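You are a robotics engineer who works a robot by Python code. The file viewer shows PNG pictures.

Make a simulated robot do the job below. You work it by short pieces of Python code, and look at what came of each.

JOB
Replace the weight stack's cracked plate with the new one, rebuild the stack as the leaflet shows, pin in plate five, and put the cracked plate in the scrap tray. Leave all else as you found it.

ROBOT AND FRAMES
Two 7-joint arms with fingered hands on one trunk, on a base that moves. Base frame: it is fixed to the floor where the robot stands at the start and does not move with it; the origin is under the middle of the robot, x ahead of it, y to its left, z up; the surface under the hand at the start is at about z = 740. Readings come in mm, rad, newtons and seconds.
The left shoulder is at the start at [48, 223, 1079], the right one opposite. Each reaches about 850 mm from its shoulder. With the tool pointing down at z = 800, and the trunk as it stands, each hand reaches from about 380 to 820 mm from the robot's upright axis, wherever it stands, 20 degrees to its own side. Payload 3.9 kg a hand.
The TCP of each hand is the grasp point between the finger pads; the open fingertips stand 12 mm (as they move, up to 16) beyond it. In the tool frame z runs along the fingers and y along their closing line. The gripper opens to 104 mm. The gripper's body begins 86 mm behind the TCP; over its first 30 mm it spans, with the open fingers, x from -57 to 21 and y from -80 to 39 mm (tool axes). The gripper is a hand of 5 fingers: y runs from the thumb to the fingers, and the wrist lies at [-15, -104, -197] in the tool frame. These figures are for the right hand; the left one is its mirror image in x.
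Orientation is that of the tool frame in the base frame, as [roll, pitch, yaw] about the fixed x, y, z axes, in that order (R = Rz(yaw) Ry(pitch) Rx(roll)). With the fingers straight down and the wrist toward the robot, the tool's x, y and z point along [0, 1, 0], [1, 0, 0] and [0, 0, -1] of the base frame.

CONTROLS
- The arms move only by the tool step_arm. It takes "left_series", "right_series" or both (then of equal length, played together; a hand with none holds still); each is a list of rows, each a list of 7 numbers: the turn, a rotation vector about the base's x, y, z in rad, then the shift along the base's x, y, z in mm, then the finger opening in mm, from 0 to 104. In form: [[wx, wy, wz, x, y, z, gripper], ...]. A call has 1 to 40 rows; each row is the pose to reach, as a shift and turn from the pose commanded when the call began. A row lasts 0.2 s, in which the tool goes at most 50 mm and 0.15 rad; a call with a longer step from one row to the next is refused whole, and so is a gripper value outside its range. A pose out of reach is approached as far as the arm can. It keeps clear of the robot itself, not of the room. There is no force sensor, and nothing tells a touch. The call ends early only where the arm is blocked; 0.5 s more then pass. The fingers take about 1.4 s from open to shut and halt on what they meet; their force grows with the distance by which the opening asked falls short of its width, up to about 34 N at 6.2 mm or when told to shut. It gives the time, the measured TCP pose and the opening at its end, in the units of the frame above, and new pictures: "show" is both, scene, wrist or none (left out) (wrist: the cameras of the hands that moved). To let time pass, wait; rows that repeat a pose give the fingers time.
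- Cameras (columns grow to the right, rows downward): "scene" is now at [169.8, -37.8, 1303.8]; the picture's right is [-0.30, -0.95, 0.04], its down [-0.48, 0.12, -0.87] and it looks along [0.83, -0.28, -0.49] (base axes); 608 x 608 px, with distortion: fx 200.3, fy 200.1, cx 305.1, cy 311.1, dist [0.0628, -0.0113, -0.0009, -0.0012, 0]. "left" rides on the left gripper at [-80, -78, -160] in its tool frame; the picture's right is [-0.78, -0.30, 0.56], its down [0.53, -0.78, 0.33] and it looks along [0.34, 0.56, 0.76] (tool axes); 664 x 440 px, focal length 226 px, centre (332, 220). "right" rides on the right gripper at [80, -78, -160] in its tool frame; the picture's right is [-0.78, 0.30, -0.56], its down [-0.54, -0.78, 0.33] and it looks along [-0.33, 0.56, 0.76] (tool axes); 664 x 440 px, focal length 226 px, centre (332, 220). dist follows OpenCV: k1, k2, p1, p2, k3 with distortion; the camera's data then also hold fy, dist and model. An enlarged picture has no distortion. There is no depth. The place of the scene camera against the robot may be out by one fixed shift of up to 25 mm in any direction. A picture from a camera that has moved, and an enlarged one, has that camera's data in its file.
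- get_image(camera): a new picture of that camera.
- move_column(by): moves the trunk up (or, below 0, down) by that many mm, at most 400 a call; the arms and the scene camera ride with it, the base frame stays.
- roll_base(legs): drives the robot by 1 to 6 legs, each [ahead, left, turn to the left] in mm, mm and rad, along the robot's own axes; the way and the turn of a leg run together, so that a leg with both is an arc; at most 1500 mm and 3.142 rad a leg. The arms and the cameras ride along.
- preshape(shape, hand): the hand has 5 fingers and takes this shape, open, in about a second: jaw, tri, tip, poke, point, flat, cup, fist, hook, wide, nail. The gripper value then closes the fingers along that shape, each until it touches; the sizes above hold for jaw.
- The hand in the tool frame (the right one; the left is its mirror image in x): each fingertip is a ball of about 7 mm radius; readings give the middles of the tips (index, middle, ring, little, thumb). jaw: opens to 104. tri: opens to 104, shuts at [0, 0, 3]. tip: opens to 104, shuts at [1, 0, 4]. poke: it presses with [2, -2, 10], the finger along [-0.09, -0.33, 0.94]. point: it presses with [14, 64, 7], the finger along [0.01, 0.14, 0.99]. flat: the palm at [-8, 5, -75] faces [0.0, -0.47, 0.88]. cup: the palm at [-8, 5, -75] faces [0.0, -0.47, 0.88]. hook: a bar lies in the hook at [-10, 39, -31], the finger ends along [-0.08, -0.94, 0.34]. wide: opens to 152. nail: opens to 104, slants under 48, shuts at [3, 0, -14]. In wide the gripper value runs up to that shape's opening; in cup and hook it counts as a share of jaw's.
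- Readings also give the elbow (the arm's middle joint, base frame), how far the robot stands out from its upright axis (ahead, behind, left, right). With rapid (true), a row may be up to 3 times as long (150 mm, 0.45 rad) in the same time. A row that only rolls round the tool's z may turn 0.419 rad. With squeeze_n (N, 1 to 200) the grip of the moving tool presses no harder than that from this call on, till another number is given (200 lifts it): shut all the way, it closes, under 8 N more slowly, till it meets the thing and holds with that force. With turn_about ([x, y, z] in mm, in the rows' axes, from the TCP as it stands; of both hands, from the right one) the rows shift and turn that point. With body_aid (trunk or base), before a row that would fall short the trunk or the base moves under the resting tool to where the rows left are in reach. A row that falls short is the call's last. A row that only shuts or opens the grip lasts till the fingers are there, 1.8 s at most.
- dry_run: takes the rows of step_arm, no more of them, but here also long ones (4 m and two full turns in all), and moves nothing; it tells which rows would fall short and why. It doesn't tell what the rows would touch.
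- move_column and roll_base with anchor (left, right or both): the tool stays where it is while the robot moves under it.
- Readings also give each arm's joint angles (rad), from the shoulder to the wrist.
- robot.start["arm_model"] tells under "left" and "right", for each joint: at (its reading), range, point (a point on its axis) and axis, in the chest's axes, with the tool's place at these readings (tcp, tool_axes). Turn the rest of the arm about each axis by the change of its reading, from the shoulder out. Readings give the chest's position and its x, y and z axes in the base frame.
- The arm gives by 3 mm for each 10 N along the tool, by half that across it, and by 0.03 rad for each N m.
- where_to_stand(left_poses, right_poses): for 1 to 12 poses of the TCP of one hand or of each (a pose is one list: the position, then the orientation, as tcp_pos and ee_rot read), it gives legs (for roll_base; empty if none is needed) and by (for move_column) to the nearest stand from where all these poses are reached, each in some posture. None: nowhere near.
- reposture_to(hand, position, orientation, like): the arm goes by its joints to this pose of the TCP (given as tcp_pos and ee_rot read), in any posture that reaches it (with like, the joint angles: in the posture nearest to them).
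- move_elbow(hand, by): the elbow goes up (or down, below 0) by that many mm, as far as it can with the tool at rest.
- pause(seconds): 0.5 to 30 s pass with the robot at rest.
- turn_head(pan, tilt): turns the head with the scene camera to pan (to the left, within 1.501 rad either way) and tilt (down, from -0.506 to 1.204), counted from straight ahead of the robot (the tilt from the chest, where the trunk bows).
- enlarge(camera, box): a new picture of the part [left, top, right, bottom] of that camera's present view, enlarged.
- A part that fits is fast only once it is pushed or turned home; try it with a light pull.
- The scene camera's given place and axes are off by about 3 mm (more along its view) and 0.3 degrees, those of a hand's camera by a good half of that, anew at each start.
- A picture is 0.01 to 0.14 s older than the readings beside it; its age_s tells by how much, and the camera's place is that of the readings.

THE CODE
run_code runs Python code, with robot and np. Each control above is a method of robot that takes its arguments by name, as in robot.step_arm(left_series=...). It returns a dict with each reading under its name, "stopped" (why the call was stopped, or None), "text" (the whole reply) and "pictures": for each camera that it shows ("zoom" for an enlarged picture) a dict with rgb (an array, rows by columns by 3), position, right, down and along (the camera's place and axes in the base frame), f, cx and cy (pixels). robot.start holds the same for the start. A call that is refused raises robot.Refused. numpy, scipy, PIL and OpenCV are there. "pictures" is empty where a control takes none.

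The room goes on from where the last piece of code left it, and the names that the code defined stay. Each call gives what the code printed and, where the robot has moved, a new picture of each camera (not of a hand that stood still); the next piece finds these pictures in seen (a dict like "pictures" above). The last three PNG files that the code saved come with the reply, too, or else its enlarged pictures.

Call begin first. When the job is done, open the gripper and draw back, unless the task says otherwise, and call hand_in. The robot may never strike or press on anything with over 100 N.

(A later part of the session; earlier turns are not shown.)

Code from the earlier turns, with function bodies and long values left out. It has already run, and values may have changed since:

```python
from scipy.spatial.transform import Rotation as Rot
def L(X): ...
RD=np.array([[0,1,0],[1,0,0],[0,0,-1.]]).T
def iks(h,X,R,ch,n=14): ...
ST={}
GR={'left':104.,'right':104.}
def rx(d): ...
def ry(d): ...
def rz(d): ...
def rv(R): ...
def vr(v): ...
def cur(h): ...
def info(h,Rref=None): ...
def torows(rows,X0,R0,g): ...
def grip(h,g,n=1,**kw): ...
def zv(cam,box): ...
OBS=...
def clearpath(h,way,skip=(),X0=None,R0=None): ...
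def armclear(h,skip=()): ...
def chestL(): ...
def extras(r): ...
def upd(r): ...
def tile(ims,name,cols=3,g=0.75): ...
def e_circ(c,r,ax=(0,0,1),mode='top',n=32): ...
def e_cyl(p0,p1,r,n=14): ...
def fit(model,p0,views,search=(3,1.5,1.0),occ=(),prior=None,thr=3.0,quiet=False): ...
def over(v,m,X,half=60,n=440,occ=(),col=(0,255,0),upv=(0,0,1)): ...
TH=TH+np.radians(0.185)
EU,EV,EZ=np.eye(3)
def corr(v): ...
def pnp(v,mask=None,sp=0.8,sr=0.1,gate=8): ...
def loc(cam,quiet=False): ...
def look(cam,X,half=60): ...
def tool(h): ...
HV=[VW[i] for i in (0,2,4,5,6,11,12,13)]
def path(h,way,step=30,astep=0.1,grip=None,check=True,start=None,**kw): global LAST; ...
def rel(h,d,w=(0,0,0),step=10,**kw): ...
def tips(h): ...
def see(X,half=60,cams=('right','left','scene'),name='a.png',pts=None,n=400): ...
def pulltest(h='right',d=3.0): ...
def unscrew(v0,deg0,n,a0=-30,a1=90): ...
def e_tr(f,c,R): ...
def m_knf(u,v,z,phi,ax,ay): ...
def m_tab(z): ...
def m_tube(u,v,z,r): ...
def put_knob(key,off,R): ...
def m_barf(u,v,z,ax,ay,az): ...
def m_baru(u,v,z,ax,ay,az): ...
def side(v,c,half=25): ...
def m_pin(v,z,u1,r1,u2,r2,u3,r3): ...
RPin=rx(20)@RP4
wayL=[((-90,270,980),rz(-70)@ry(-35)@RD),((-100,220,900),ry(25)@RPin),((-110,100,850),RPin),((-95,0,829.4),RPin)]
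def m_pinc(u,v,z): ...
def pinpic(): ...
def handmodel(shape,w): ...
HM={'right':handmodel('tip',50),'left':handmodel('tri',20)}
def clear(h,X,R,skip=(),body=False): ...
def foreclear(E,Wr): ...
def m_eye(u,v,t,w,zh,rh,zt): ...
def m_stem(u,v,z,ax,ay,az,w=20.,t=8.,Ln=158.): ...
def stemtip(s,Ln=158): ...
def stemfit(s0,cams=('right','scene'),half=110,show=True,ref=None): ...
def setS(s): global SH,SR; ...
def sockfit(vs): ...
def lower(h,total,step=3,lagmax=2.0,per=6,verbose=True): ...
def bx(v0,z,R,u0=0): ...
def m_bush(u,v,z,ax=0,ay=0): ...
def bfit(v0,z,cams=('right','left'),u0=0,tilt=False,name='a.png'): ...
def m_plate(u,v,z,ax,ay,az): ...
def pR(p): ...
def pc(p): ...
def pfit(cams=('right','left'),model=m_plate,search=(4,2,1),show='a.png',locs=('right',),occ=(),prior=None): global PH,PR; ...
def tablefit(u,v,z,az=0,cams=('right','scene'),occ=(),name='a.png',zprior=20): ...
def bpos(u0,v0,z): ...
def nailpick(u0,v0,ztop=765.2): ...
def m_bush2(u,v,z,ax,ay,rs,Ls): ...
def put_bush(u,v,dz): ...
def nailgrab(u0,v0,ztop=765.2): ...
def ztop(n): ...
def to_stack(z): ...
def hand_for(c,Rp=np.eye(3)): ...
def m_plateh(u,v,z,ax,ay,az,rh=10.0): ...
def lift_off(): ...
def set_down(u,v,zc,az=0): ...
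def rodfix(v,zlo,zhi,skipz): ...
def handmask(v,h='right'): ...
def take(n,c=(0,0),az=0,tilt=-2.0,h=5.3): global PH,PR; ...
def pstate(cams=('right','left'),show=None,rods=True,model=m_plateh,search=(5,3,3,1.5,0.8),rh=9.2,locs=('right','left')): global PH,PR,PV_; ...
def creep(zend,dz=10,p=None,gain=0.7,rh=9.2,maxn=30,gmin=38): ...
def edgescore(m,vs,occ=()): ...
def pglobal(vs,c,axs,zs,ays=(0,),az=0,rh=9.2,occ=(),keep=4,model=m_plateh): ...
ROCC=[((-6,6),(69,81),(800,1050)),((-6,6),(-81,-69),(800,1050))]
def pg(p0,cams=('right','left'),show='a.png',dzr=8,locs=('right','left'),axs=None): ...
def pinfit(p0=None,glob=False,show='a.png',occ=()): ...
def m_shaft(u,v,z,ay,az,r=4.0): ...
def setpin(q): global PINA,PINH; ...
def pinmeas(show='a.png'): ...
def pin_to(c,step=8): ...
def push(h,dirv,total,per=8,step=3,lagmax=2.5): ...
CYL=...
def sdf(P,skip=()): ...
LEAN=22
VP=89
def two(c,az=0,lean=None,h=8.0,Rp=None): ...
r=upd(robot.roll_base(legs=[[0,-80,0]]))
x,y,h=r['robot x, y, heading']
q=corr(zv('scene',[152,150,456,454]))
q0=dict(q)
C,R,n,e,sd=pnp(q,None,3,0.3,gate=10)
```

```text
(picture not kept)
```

```python
HH=('left','right')
def play2(rows,starts,check=True,**kw):
    "rows: list of {hand:(X,R)}"
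    global LAST
    while rows:
        ch,rows=rows[:40],rows[40:]
        a={h+'_series':torows([r[h] for r in ch],*starts[h],GR[h]) for h in HH}
        if check:
            d=robot.dry_run(**a)['text']
            if not d.startswith('every row'): print('DRY:',d[:400]); return False
        r=upd(robot.step_arm(**a,**kw)); LAST=r; ex=extras(r)
        if ex: print('NOTE',ex)
        if r['stopped'] or any('reach' in k for k in ex): print('STOPPED',r['stopped']); return False
        starts=ch[-1]
    return True
def go2(T,step=20,astep=0.08,**kw):
    S={h:tool(h) for h in HH}; w={h:rv(T[h][1]@S[h][1].T) for h in HH}
    n=max(1,int(np.ceil(max(max(np.linalg.norm(T[h][0]-S[h][0])/step,np.linalg.norm(w[h])/astep) for h in HH))))
    return play2([{h:(S[h][0]+(T[h][0]-S[h][0])*i/n,vr(w[h]*i/n)@S[h][1]) for h in HH} for i in range(1,n+1)],S,**kw)
def rigid2(moves,center,step=10,**kw):
    "moves: list of (shift, turn in degrees), each counted from the start; both hands move as one body about center"
    S={h:cur(h) for h in HH}; c=np.array(center,float); rows=[]; d0=np.zeros(3);w0=np.zeros(3)
    for d,w in moves:
        d=np.array(d,float);w=np.radians(w); n=max(1,int(np.ceil(max(np.linalg.norm(d-d0)/step,np.linalg.norm(w-w0)/0.04))))
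        for i in range(1,n+1):
            di=d0+(d-d0)*i/n;Q=vr(w0+(w-w0)*i/n); rows.append({h:(c+di+Q@(S[h][0]-c),Q@S[h][1]) for h in HH})
        d0,w0=d,w
    return play2(rows,S,**kw)
def grip2(g,**kw):
    for h in HH: GR[h]=float(g)
    r=upd(robot.step_arm(left_series=[[0]*6+[g]],right_series=[[0]*6+[g]],**kw)); return r['stopped'],r['left_grip_width'],r['right_grip_width']
def servo2(T,n=2,tol=0.6,useloc=True):
    for i in range(n+1):
        if useloc:
            for h in HH: loc(h,True)
        e={h:tool(h)[0]-T[h][0] for h in HH}
        if max(np.abs(e[h]).max() for h in HH)<tol or i==n: break
        go2(T,step=8)
    print('servo2',e,{h:np.degrees(rv(tool(h)[1]@T[h][1].T)) for h in HH})
def shift(T,dl,dr): return {'left':(T['left'][0]+dl,T['left'][1]),'right':(T['right'][0]+dr,T['right'][1])}
def clear2(T,skip=()): return {h:clearpath(h,[T[h]],skip) for h in HH}
OBS['stack']=((-29,29),(-100,100),(740,889))
T=two((0,0.2,881.1),0,h=7.0); Tu=shift(T,(0,25,45),(0,-25,45)); print(clear2(Tu))
go2(Tu); Tu=shift(T,(0,0,22),(0,0,22)); go2(Tu,step=10); servo2(Tu,n=1)
go2(T,step=6); servo2(T); info('left');info('right'); print(armclear('left'),armclear('right'))
P=np.vstack([tips(h)[[0,4]] for h in HH]); print(P)
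vs=see((0,0,900),140,cams=('left','right','scene'),pts=P,n=440)
```

```text
{'left': (33, 'stack', (0, -43, 4)), 'right': (33, 'stack', (0, -43, 4))}
servo2 {'left': array([ 0.1, -0.4,  1.2]), 'right': array([0.8, 0.3, 0.4])} {'left': array([0. , 0.1, 0.3]), 'right': array([-0.1, -0.3, -0.1])}
servo2 {'left': array([-0.5,  0. , -0.8]), 'right': array([0.5, 0.5, 0.1])} {'left': array([ 0.3, -0.1, -0.2]), 'right': array([ 0.3, -0.1, -0. ])}
left pos [  0.3  91.5 882.8] rot [-21.5  -0.1  -0.2] grip 76.4 elbow [-310.  395. 1086.] q [1.11, 1.04, -1.3, 1.96, 0.91, -0.85, 1.16] t 987.0
right pos [  1.1 -89.7 884.1] rot [22.3 -0.2 -0.1] grip 77.9 elbow [-190. -468. 1075.] q [1.29, 0.53, -1.53, 1.87, 0.65, -1.1, 1.65] t 987.0
(80, 'rodL') (80, 'rodR')
[[ 45.   89.2 879.2]
 [-46.1  89.9 879.7]
 [ 45.5 -89.1 880. ]
 [-44.9 -88.8 880. ]]
at 987 s; pictures: scene, right, left, a.png
```

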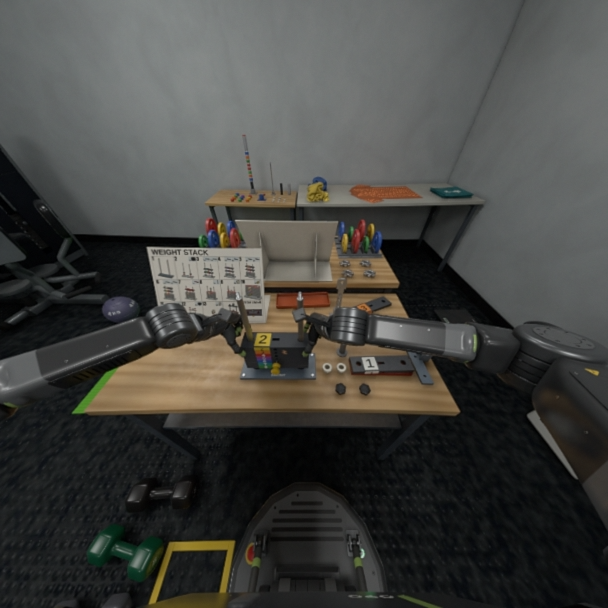

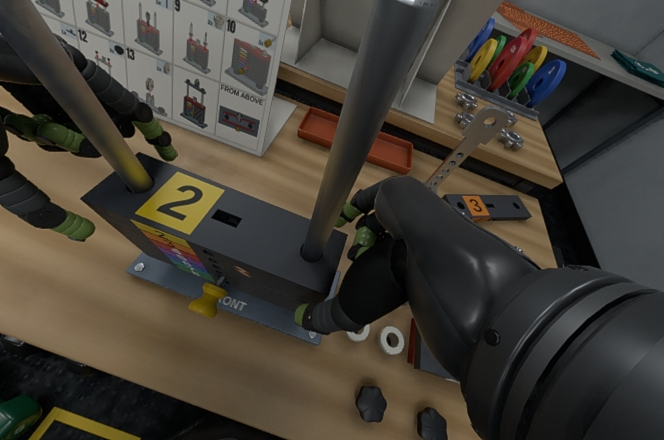

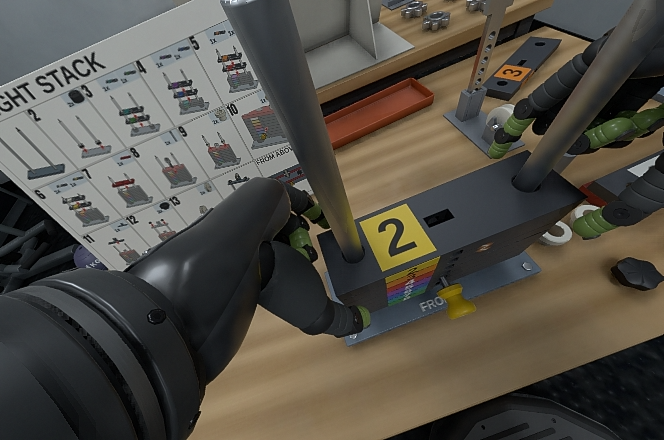

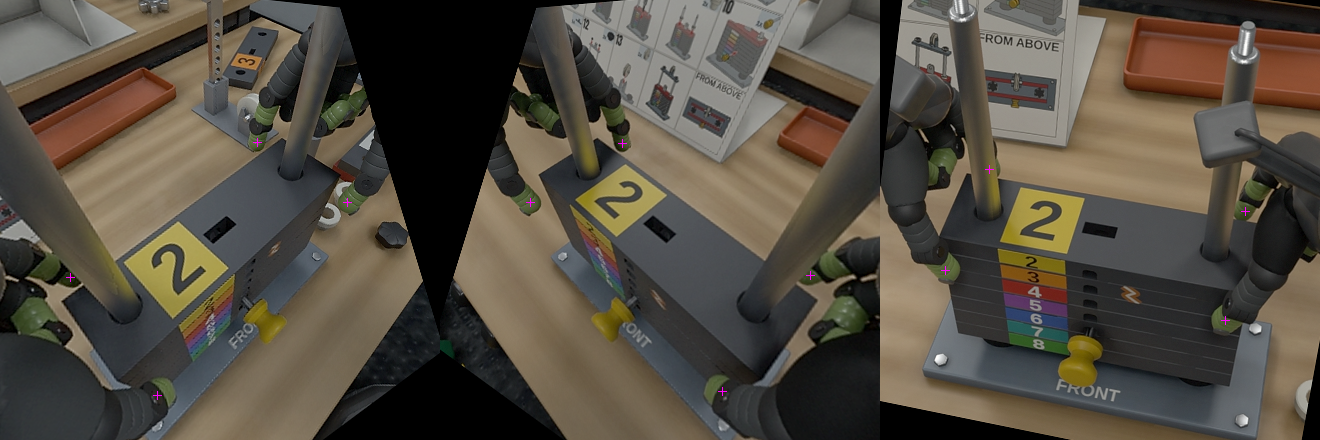

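```python
def pinchpts(): return {h:tool(h)[0]+3.6*tool(h)[1][:,2] for h in HH}
def pred2():
    P={h:tool(h) for h in HH}; a={h:P[h][0]+P[h][1]@G2[h][0] for h in HH}   # the plate's end points
    R=Rot.from_matrix([P[h][1]@G2[h][1] for h in HH]).mean().as_matrix(); y=a['left']-a['right']; y/=np.linalg.norm(y)
    R=vr(np.cross(R[:,1],y))@R; e=Rot.from_matrix(R).as_euler('xyz',degrees=True); c=(a['left']+a['right'])/2
    return dict(u=c[0],v=c[1],z=c[2],ax=e[0],ay=e[1],az=e[2])
def set2(p):
    global G2
    G2={}
    for h,s in(('left',1),('right',-1)):
        x,r=tool(h); G2[h]=(r.T@(pc(p)+pR(p)@[0,s*VP,0]-x),r.T@pR(p))
def ps2(show=None,rods=True,cams=HH,rh=9.2,locs=HH):
    for h in locs: loc(h,True)
    p0=pred2(); c=pc(p0); vs=[look(k,c,125) for k in cams]; occ=ROCC if rods else []
    for v in vs:
        if rods: rodfix(v,max(c[2]-110,OBS['stack'][2][1]+3),min(1045,c[2]+110),c[2])
    m=lambda **k:m_plateh(**k,rh=rh)
    p=fit(m,p0,vs,search=(3,2,1.2,0.8),occ=occ,quiet=True); s=edgescore(m(**p),vs,occ)
    dev=max(abs(p[k]-p0[k]) for k in p); set2(p)
    hts=[((pinchpts()[h]-pc(p))@pR(p)) for h in HH]
    print('t%.0f'%ST['clock'],pc(p),np.array([p['ax'],p['ay'],p['az']]),'score %d dev %.1f'%(s,dev),'pinch',hts[0],hts[1],ST['left_grip_width'],ST['right_grip_width'])
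    p['_']=dict(score=s,dev=dev,h=[hts[0][2],hts[1][2]]); q=p.pop('_'); global P2I; P2I=q
    if show: tile([over(v,m(**p),c,125,440,occ) for v in vs],show,len(vs))
    return p
print(grip2(0,squeeze_n=28))
for h in HH: loc(h,True)
set2(dict(u=0,v=0.2,z=881.1,ax=0,ay=0,az=0))
rigid2([((0,0,8),(0,0,0))],(0,0,881),step=2); p=ps2()
rigid2([((0,0,15),(0,0,0))],(0,0,881),step=5); p=ps2()
upd(robot.pause(seconds=4)); p=ps2(show='a.png')
```

```text
(None, 45.5, 48.4)
t990 [ -0.3  -0.2 885.5] [-0.1 -0.4 -0.3] score 4563 dev 2.1 pinch [ 0.1 88.4 -0.4] [  0.9 -87.2   0.3] 44.8 45.6
t991 [  0.    0.  902.4] [ 0.1  0.2 -0.4] score 4443 dev 0.6 pinch [-0.3 88.2 -0.5] [  1.3 -86.5   1.7] 44.7 43.8
t995 [ -0.1   0.1 902.1] [ 0.2  0.2 -0.2] score 4464 dev 0.3 pinch [-0.3 88.2 -0.1] [  1.4 -87.1   1.3] 44.7 43.8
at 995 s; pictures: scene, right, left, a.png
```

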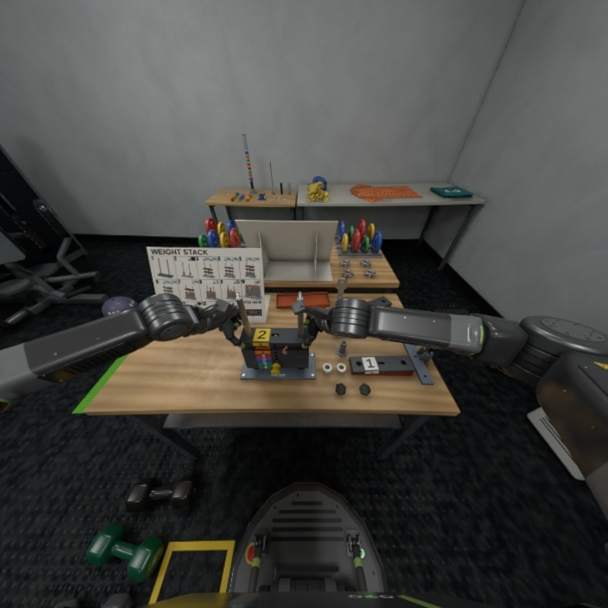

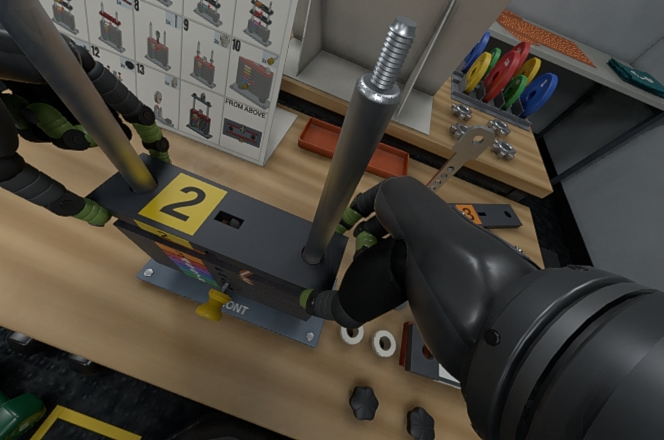

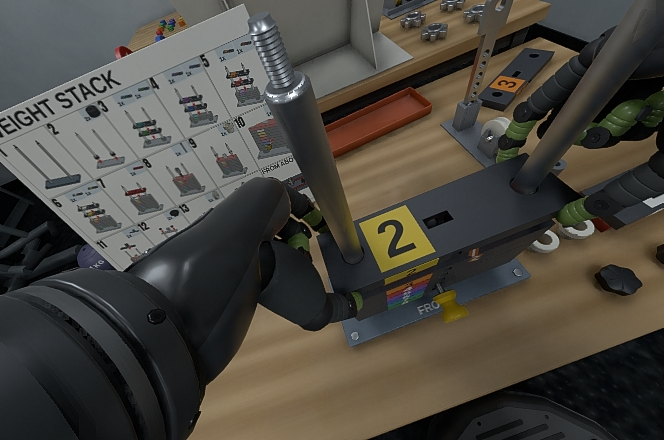

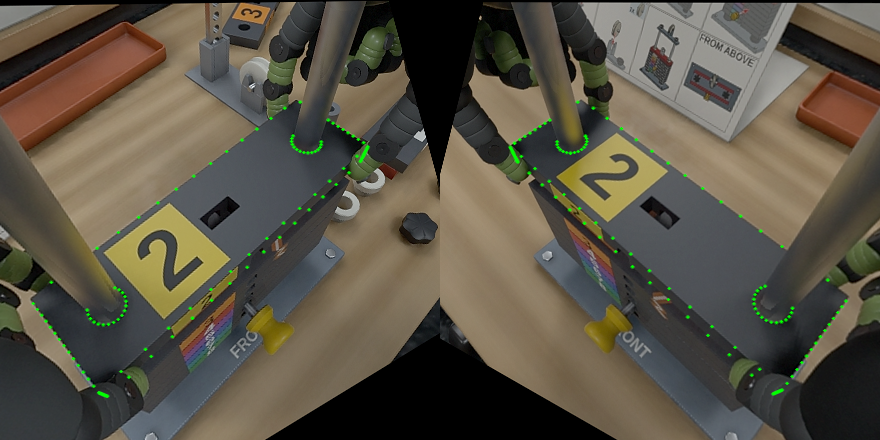

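```python
import inspect
def step2(dz,p,gain=1.0,show=None,tgt=(0,0),rods=True):
    "recentre and move up/down by dz"
    d=np.array([(tgt[0]-p['u'])*gain,(tgt[1]-p['v'])*gain,0.]); w=-np.array([p['ax'],0,p['az']])*gain
    d[np.abs(d)<0.3]=0; w[np.abs(w)<0.15]=0
    z0={h:cur(h)[0][2] for h in HH}
    ok=rigid2([(d+[0,0,np.sign(dz)*min(abs(dz),3)],w),(d+[0,0,dz],w)],pc(p),step=8)
    lag={h:round(dz-(cur(h)[0][2]-z0[h]),1) for h in HH}
    q=ps2(show=show,rods=rods); print('   lag',lag,'ok',ok)
    good=ok and min(ST['left_grip_width'],ST['right_grip_width'])>38 and max(abs(x) for x in lag.values())<2.5 and P2I['dev']<2 and abs(q['ay'])<3
    return q,good
p=ps2()
for i in range(2):
    p,good=step2(20,p,show='a.png')
    if not good: break
```

```text
t995 [ -0.1   0.2 902.2] [ 0.1  0.3 -0.2] score 4487 dev 0.2 pinch [-0.3 88.3  0.2] [  1.4 -87.1   0.9] 44.7 43.8
t996 [  0.2   0.  921.9] [-0.1  0.1  0.1] score 4262 dev 0.6 pinch [-0.4 88.7 -0.7] [  1.2 -86.7   2.1] 44.8 43.8
   lag {'left': np.float64(0.3), 'right': np.float64(0.2)} ok True
t998 [ -0.3  -0.4 941.7] [ 0.  -0.2 -0.3] score 4447 dev 0.3 pinch [-0.3 88.2 -0. ] [  1.2 -86.5   1.7] 44.7 43.7
   lag {'left': np.float64(-1.0), 'right': np.float64(-0.4)} ok True
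at 998 s; pictures: scene, right, left, a.png
```

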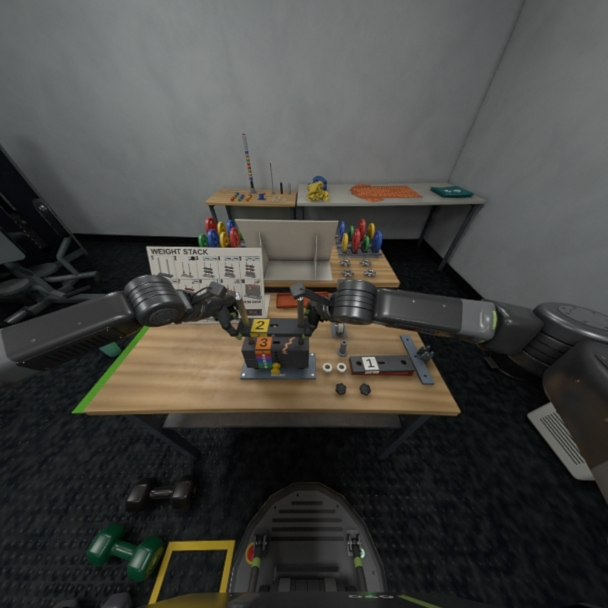

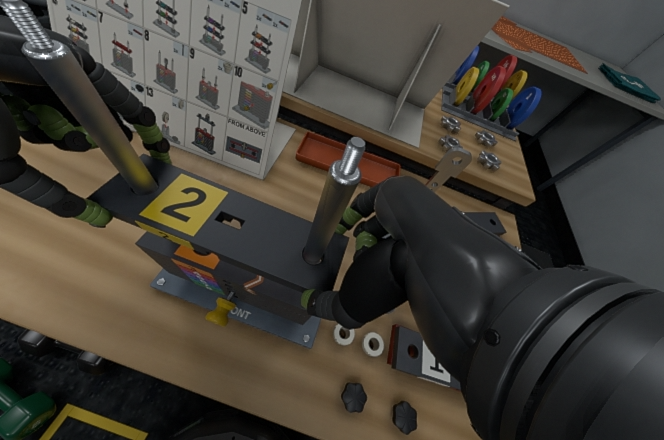

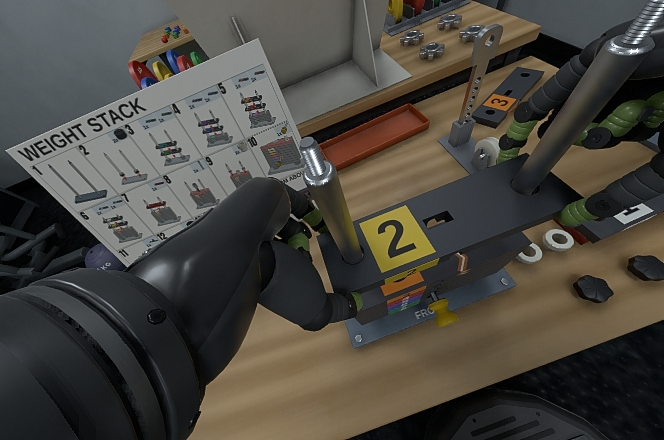

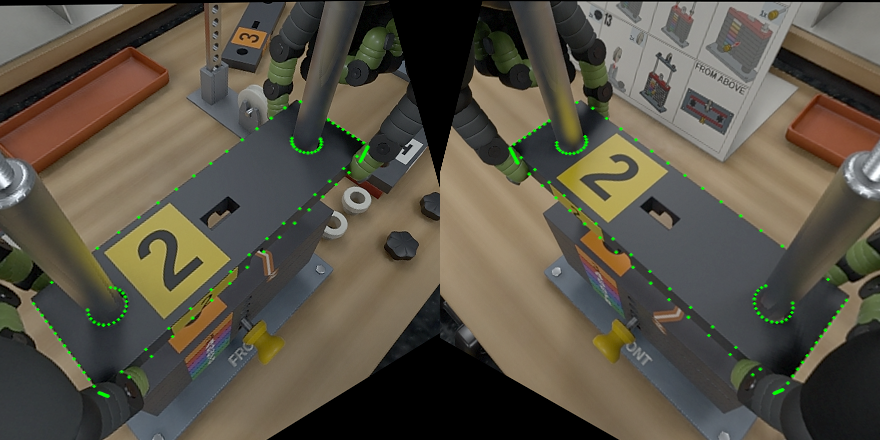

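```python
for i in range(5):
    p,good=step2(20,p,show='a.png')
    if not good: break
```

```text
t1000 [ -0.1  -0.5 961.7] [ 0.6 -0.1 -0.1] score 4575 dev 0.3 pinch [-0.4 88.2 -0.4] [  1.  -86.5   2.2] 44.8 44.3
   lag {'left': np.float64(0.5), 'right': np.float64(1.2)} ok True
t1001 [ -0.1   0.2 982. ] [ 0.  -0.1 -0. ] score 4520 dev 0.2 pinch [-0.3 88.5 -0.2] [  1.2 -86.3   2. ] 44.7 43.8
   lag {'left': np.float64(-0.1), 'right': np.float64(-1.8)} ok True
t1002 [  -0.5    0.2 1001.7] [-0.1 -0.2 -0.1] score 4603 dev 0.2 pinch [-0.3 88.4  0.2] [  1.3 -86.5   1.6] 44.7 43.8
   lag {'left': np.float64(0.6), 'right': np.float64(-1.1)} ok True
t1003 [  -0.4   -0.3 1022. ] [ 0.1 -0.5  0.3] score 4965 dev 0.3 pinch [-0.2 88.5  0.1] [  1.  -86.4   2.1] 44.7 43.8
   lag {'left': np.float64(-0.3), 'right': np.float64(1.8)} ok True
t1004 [   0.4   -0.4 1041.2] [ 0.  -0.2 -0.2] score 5772 dev 0.3 pinch [ 0.1 88.6  0.1] [  1.  -86.3   2.6] 44.6 43.8
   lag {'left': np.float64(-1.3), 'right': np.float64(-0.3)} ok True
at 1004 s; pictures: scene, right, left, a.png
```

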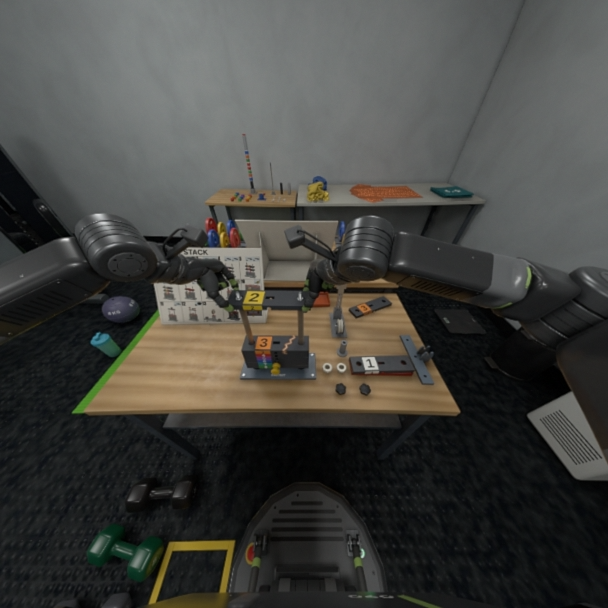

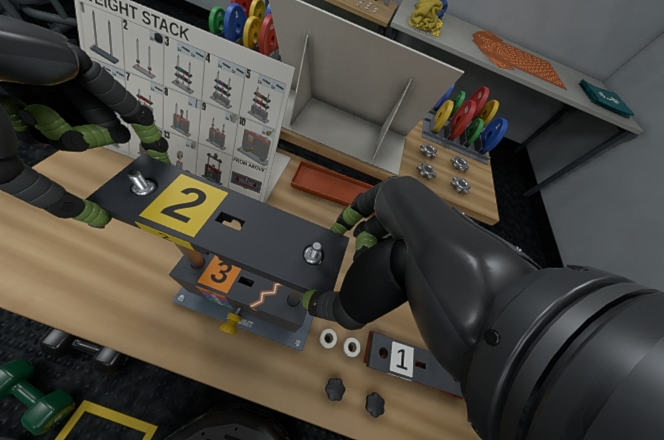

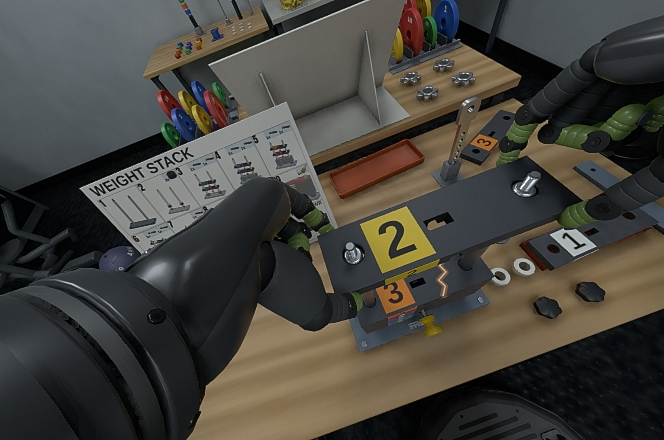

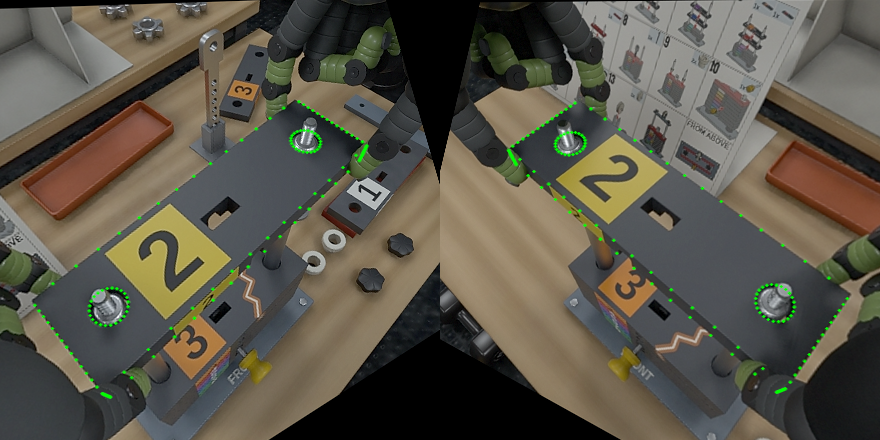

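```python
p,good=step2(20,p,show='a.png')
if good:
    ok=rigid2([((0,0,35),(0,0,0))],pc(p),step=12); p=ps2(show='a.png',rods=False)
print(OBS); print(CYL)
```

```text
t1006 [   0.3    0.3 1061.2] [ 0.2 -0.3  0.3] score 6051 dev 0.2 pinch [-0.1 88.6  0.2] [  0.8 -86.3   2.6] 44.6 43.7
   lag {'left': np.float64(0.8), 'right': np.float64(-0.2)} ok True
t1007 [  -0.     0.  1096.7] [-0.2 -0.1  0.2] score 5994 dev 0.2 pinch [-0.2 88.9  0.3] [  1.  -86.1   2.5] 44.6 43.8
{'table': ((-135, 430), (-540, 540), (700, 740)), 'stack': ((-29, 29), (-100, 100), (740, 889)), 'base': ((-56, 56), (-126, 126), (740, 756)), 'rodL': ((-8, 8), (67, 83), (900, 1067)), 'rodR': ((-8, 8), (-83, -67), (900, 1067)), 'leaflet': ((200, 370), (60, 500), (740, 1020)), 'tube': ((40, 80), (-245, -205), (740, 806)), 'holder': ((130, 270), (-255, -195), (740, 805)), 'box': ((470, 800), (-300, 250), (700, 1000)), 'kR': ((-103, -67), (-218, -182), (740, 762)), 'kL': ((-103, -67), (-294, -258), (740, 762)), 'barP': ((-60, 142), (-499, -462), (740, 751)), 'stem': ((232, 248), (-244, -206), (740, 947)), 'pile': ((-34, 32), (-446, -242), (740, 773)), 'bL': ((-33, -1), (-178, -145), (740, 765)), 'bR': ((-32, 1), (-226, -193), (740, 765)), 'pin': ((-66, -29), (-13, 13), (800, 827)), 'forkP': ((26, 57), (-523, -488), (740, 795))}
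{'rodL': (0, 75, 8, 1067), 'rodR': (0, -75, 8, 1067), 'tube': (60, -225, 11, 800.5), 'kR': (-84.3, -200, 17.5, 761), 'kL': (-85.8, -276, 17.5, 761), 'bL': (-17, -161.4, 16, 765), 'bR': (-15.2, -209.2, 16, 765)}
at 1007 s; pictures: scene, right, left, a.png
```

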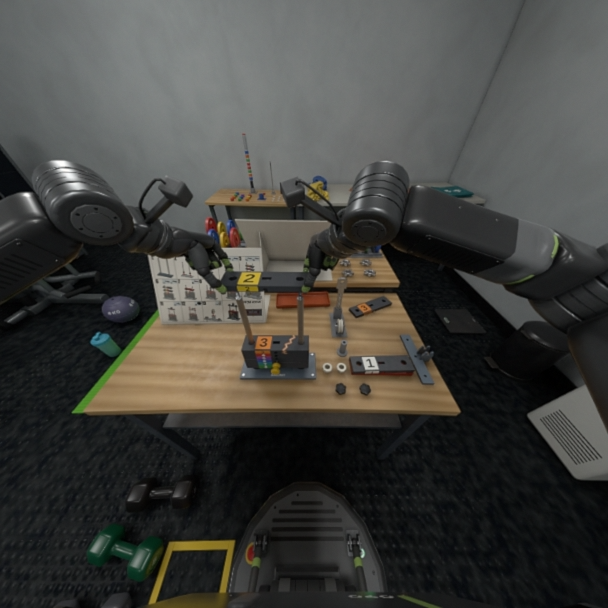

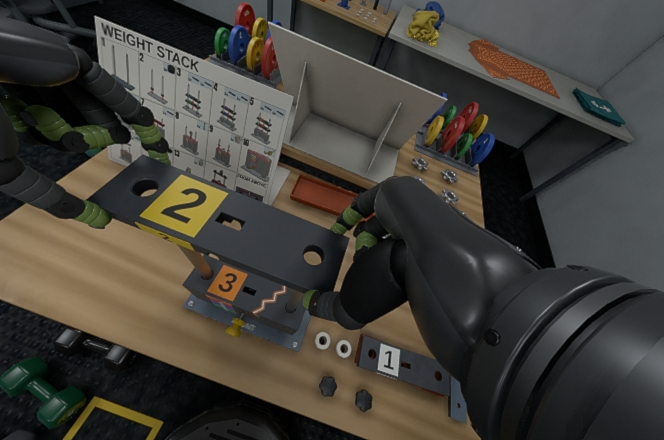

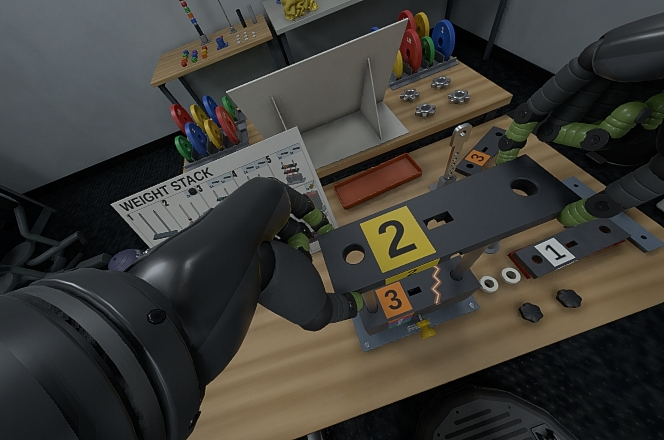

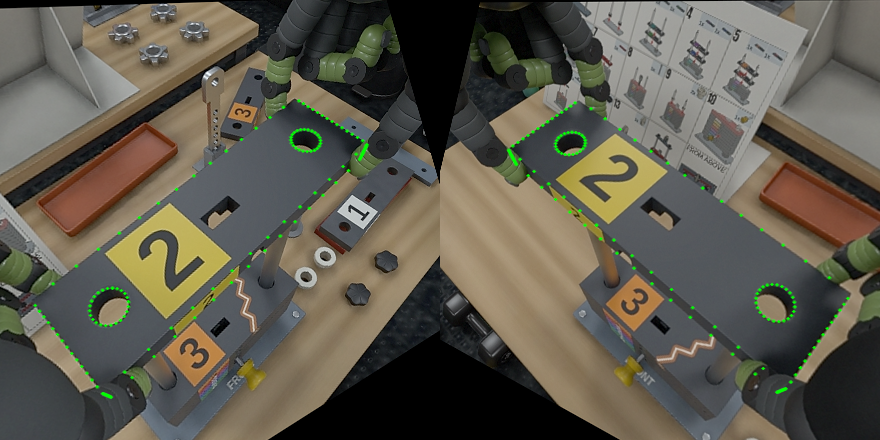

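```python
for g in (45,72):
    for h in HH: HM[h]=handmodel('tip',g)
    for z in (900,850,800,780.5):
        T=two((-6,-348,z),2,h=9); print(g,z,{h:clear(h,*T[h],skip=('pile',)) for h in HH})
for h in HH: HM[h]=handmodel('tip',45)
c=pc(p)
ok=rigid2([((0,0,10),(0,0,0)),((-6-c[0],-348-c[1],10),(0,0,0))],c,step=25)
print(ok,[armclear(h) for h in HH],[L(ST[h+'_elbow']) for h in HH])
p=ps2(show='a.png',rods=False)
```

```text
45 900 {'left': (84, 'rodR', (-38, -15, -105)), 'right': (111, 'forkP', (0, 30, 4))}
45 850 {'left': (57, 'tube', (0, 30, 4)), 'right': (69, 'forkP', (0, 30, 4))}
45 800 {'left': (29, 'tube', (1, 34, -10)), 'right': (29, 'forkP', (-30, 30, -42))}
45 780.5 {'left': (22, 'tube', (-11, 32, -35)), 'right': (10, 'forkP', (-30, 30, -42))}
72 900 {'left': (84, 'rodR', (-38, -15, -105)), 'right': (111, 'forkP', (0, 43, 4))}
72 850 {'left': (52, 'tube', (0, 43, 4)), 'right': (69, 'forkP', (0, 43, 4))}
72 800 {'left': (20, 'tube', (1, 48, -10)), 'right': (29, 'forkP', (-30, 30, -42))}
72 780.5 {'left': (13, 'tube', (2, 50, -22)), 'right': (10, 'forkP', (-30, 30, -42))}
True [(142, 'rodL'), (437, 'table')] [array([-143.8,  122.8, 1205.3]), array([-361.1, -635. , 1169.7])]
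t1010 [  -5.5 -350.4 1106.1] [0.3 0.  0.4] score 6111 dev 0.2 pinch [-0.2 88.8  0.6] [  1.1 -85.9   2.2] 44.6 43.7
at 1010 s; pictures: scene, right, left, a.png
```

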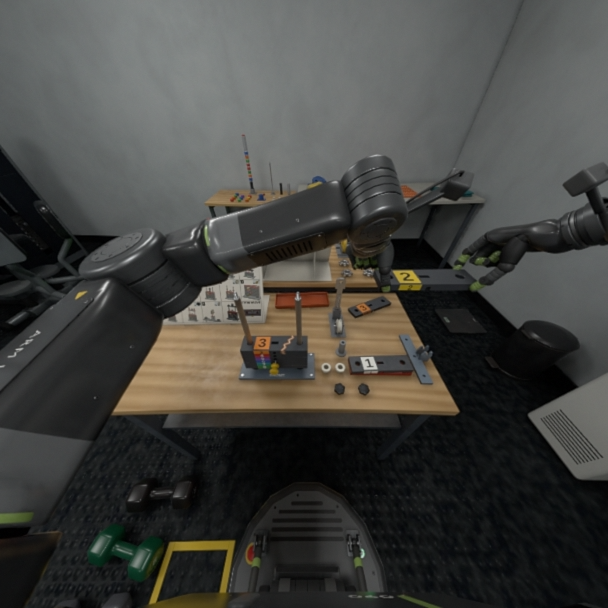

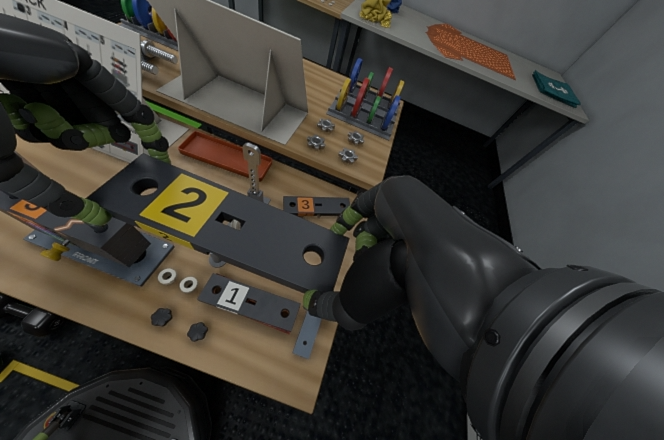

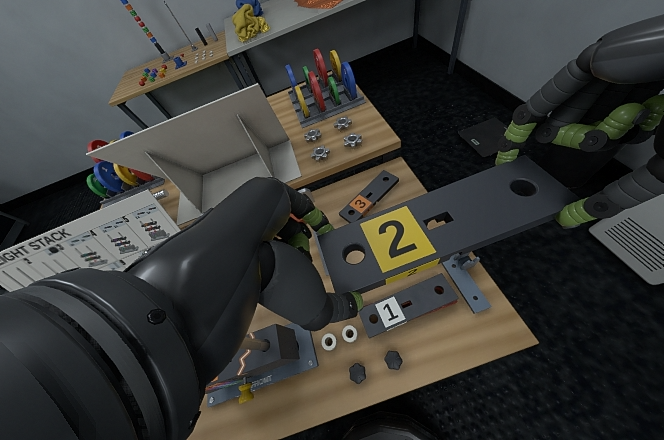

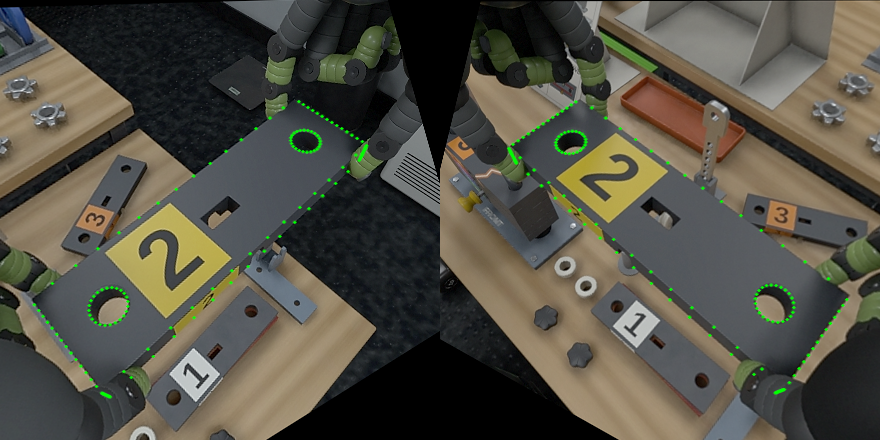

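```python
def goto2(p,c,az=0,step=20,ay=None):
    w=[-p['ax'],0 if ay is None else ay-p['ay'],az-p['az']]
    return rigid2([(np.array(c,float)-pc(p),w)],pc(p),step=step)
for z in (1000,900,815):
    ok=goto2(p,(-6,-348,z),2); p=ps2(show='a.png',rods=False); ac=[armclear(h) for h in HH]
    print(ok,ac,[L(ST[h+'_elbow']) for h in HH])
    if not ok or min(a[0] for a in ac)<50: break
```

```text
t1012 [  -6.8 -348.1 1000.2] [0.3 0.5 2.1] score 5946 dev 0.5 pinch [-0.2 88.9 -0.2] [  1.3 -85.8   3.1] 44.5 43.7
True [(99, 'rodR'), (354, 'forkP')] [array([-144. ,  130.7, 1145.2]), array([-382.3, -641.4, 1152.3])]
t1014 [  -6.  -346.8  900.1] [-0.1  0.3  1.7] score 5922 dev 0.3 pinch [ 0.1 88.4 -0.1] [  0.8 -85.7   3. ] 44.5 43.6
True [(61, 'rodR'), (263, 'forkP')] [array([-149.8,  134. , 1088.6]), array([-380.5, -643.9, 1133.7])]
t1015 [  -4.7 -349.2  815. ] [-0.1  0.1  2.3] score 5615 dev 0.2 pinch [ 0.1 88.3  0.2] [  0.9 -85.6   2.6] 44.5 44.1
True [(66, 'rodR'), (185, 'forkP')] [array([-166.6,  124.2, 1047.8]), array([-366.8, -629.4, 1110.9])]
at 1015 s; pictures: scene, right, left, a.png
```

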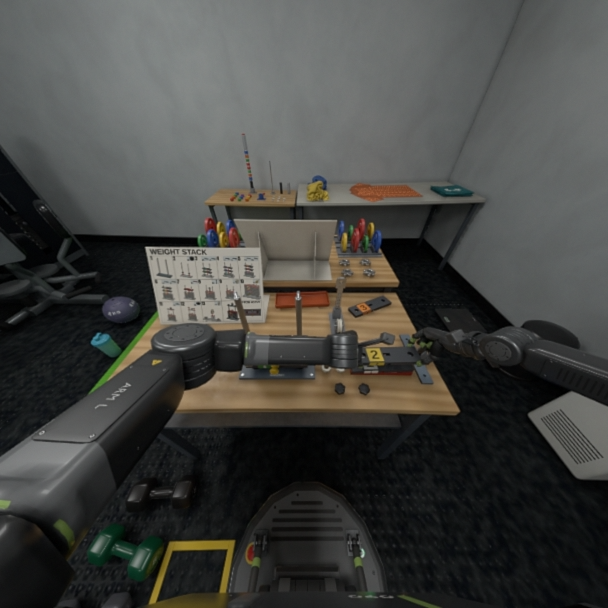

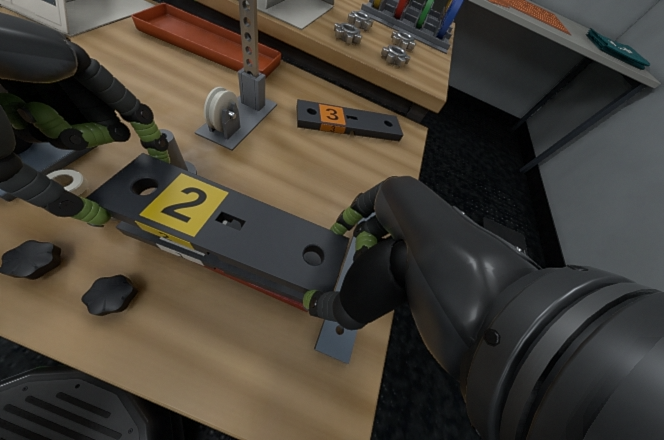

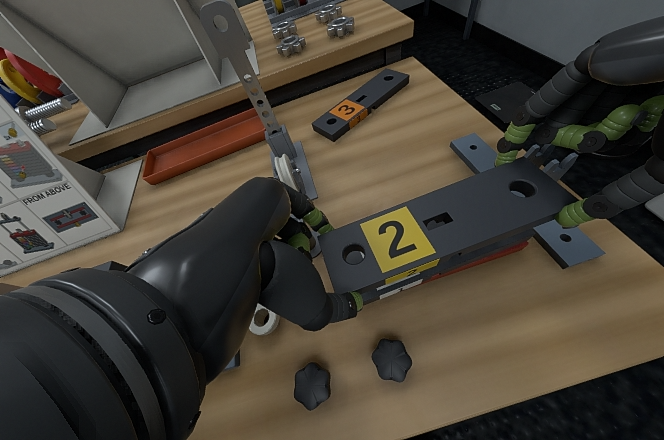

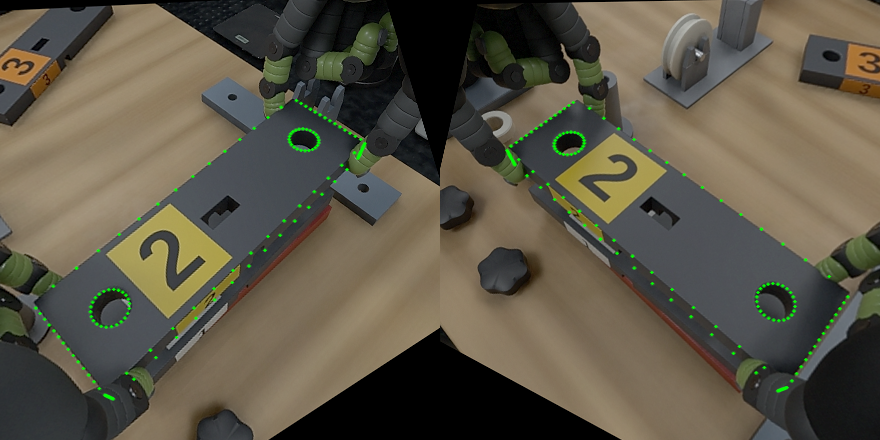

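```python
ok=goto2(p,(-4.5,-347,787),2.3,step=10); p=ps2(rods=False)
ok=goto2(p,(-4.5,-347,779.7),2.3,step=3); p=ps2(show='a.png',rods=False); print([armclear(h) for h in HH])
```

```text
t1016 [  -4.2 -346.8  785.5] [0.2 0.4 2.2] score 5397 dev 0.8 pinch [-0.  89.2  0.6] [  1.3 -86.1   3.9] 44.5 43.9
t1017 [  -5.6 -346.9  780.9] [0.1 0.4 2.1] score 5912 dev 1.1 pinch [ 1.  88.3 -1.5] [  0.5 -86.    3.9] 44.5 43.6
[(67, 'rodR'), (158, 'forkP')]
at 1017 s; pictures: scene, right, left, a.png
```

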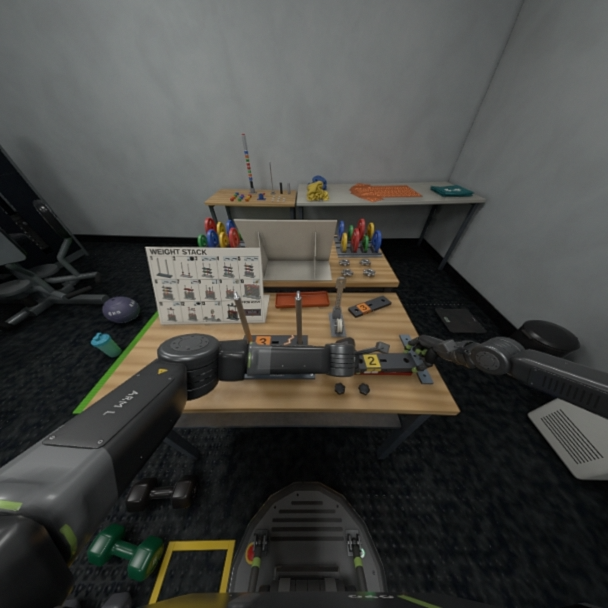

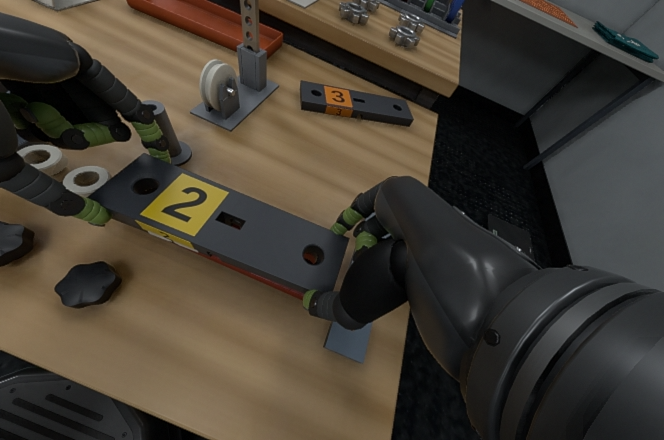

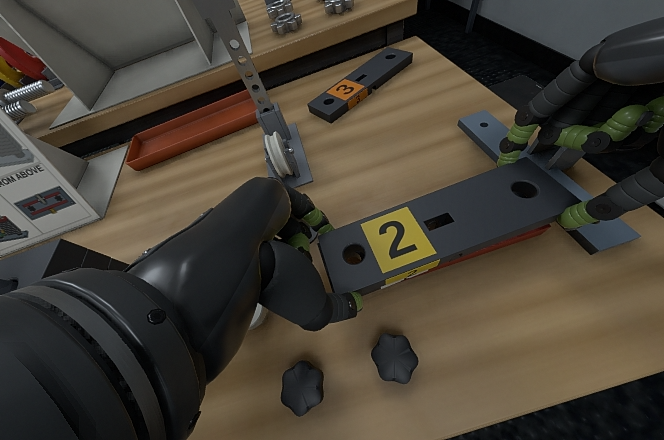

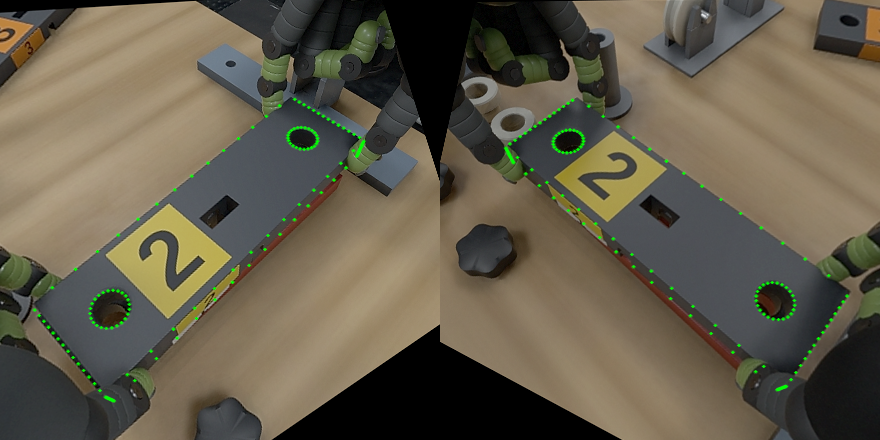

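```python
print(grip2(72))
for h in HH: HM[h]=handmodel('tip',72)
ok=rigid2([((0,0,30),(0,0,0))],pc(p),step=10)
vs=[look(k,pc(p),125) for k in HH]
P2=fit(m_plateh,{k:p[k] for k in p},vs,search=(3,2,1.2,0.8),quiet=True); print(P2)
OBS['pile']=((-36,32),(-448,-242),(740,789)); OBS['stack']=((-29,29),(-100,100),(740,873))
T=two((-6,-348,1112),0); print(clear2(T)); ok=go2(T,step=30); print(ok,[armclear(h) for h in HH])
T=shift(two((0,0,1112),0),np.array([0,25,0]),np.array([0,-25,0])); print(clear2(T)); ok=ok and go2(T,step=35); print(ok)
T3=two((0,0,865.1),0,h=7)
T=shift(T3,np.array([0,25,45]),np.array([0,-25,45])); print(clear2(T)); ok=ok and go2(T,step=30); print(ok)
print(grip2(76))
for h in HH: loc(h,True)
vs=[look(k,(0,0,865),125) for k in HH]
p3=fit(m_plateh,dict(u=0,v=0,z=865.1,ax=0,ay=0,az=0),vs,search=(3,2,1.2,0.8),occ=ROCC,quiet=True); print(p3)
tile([over(v,m_plateh(**p3),(0,0,865),125,440,ROCC) for v in vs],'a.png',2)
```

```text
(None, 71.3, 73.2)
{'u': -6.218486098893885, 'v': -347.56262733249093, 'z': 780.9881086705282, 'ax': -0.32254652572330783, 'ay': 0.1021662908310315, 'az': 2.187012114732079}
{'left': (22, 'pile', (0, 43, 4)), 'right': (29, 'pile', (0, -43, 4))}
True [(147, 'rodL'), (437, 'table')]
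{'left': (48, 'rodR', (0, 43, 4)), 'right': (59, 'rodR', (0, -43, 4))}
True
{'left': (33, 'stack', (0, -43, 4)), 'right': (33, 'stack', (0, -43, 4))}
True
(None, 74.5, 76.4)
{'u': -0.030439420530809214, 'v': -0.1440204706688286, 'z': 865.1918562345778, 'ax': -0.022344066687865368, 'ay': 0.0013962481605197179, 'az': 0.1447025647329451}
at 1030 s; pictures: scene, right, left, a.png
```

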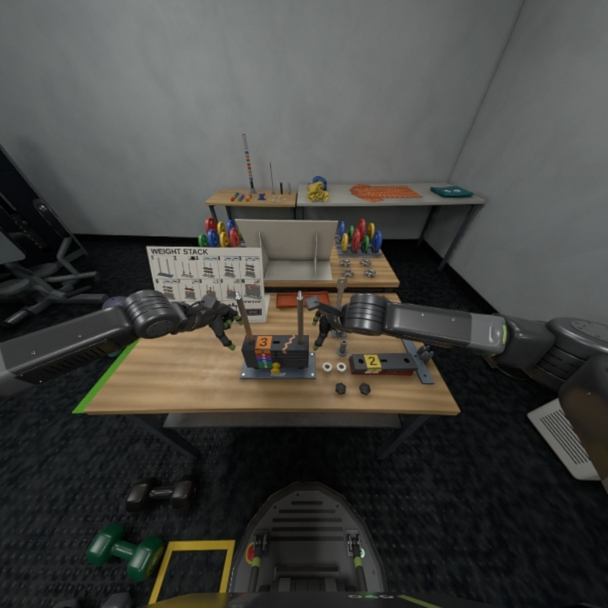

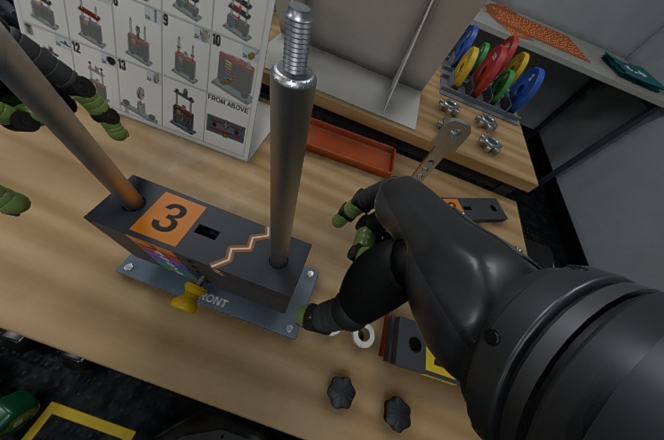

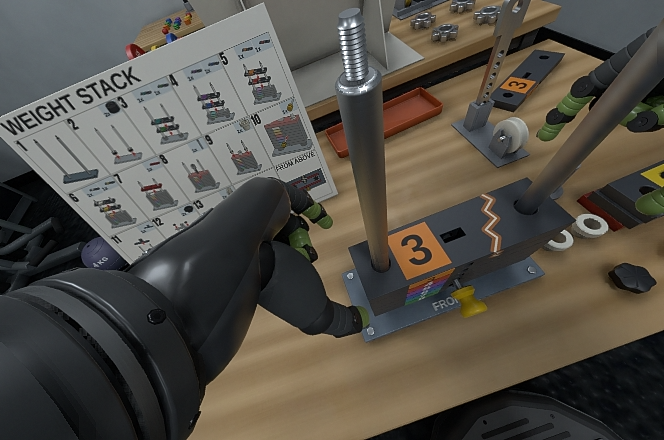

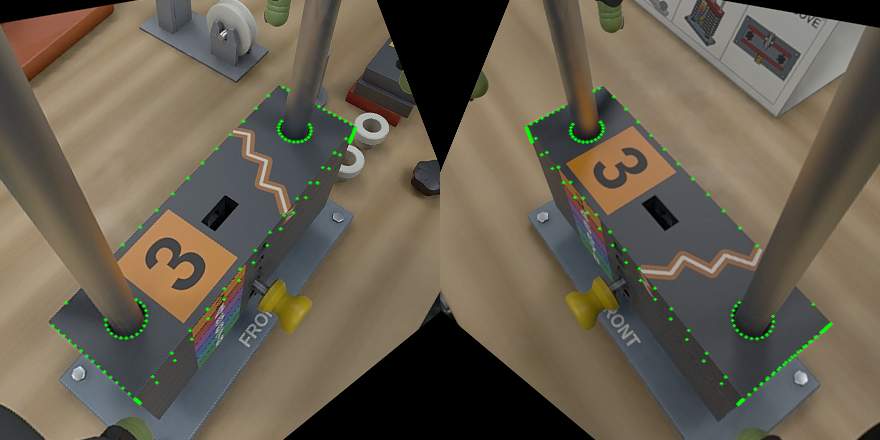

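```python
def pick2(p0,h=7,pre=22):
    T=two(pc(p0),p0['az'],h=h)
    ok=go2(shift(T,np.array([0,0,pre]),np.array([0,0,pre])),step=15)
    servo2(shift(T,np.array([0,0,pre]),np.array([0,0,pre])),n=1,tol=1.2)
    ok=ok and go2(T,step=10); servo2(T,n=2,tol=0.7)
    return ok
if pick2(p3):
    print(grip2(0,squeeze_n=28))
    for h in HH: loc(h,True)
    set2(p3); p=ps2()
    p,good=step2(10,p,show='a.png')
```

```text
servo2 {'left': array([ 0.3, -0.3,  0.9]), 'right': array([-0.6, -0.7,  0.3])} {'left': array([ 0.4, -0.4, -0.4]), 'right': array([-0. ,  0.2,  0.2])}
servo2 {'left': array([ 0.5,  0.4, -0.1]), 'right': array([ 0.1,  0.5, -0.3])} {'left': array([-0.2, -0.1,  0.1]), 'right': array([-0.2,  0.3,  0.3])}
(None, 44.6, 50.3)
t1035 [ -0.1   0.8 865. ] [-0.1 -0.6  0.4] score 4501 dev 0.9 pinch [ 0.7 88.  -0.4] [  0.3 -94.7  -3.1] 44.6 50.3
t1036 [ -0.4   0.7 871.3] [-0.7 -0.9  0.2] score 4767 dev 0.6 pinch [ 0.7 88.   0.3] [  0.  -95.   -2.9] 44.0 49.6
   lag {'left': np.float64(3.9), 'right': np.float64(3.3)} ok True
at 1036 s; pictures: scene, right, left, a.png
```

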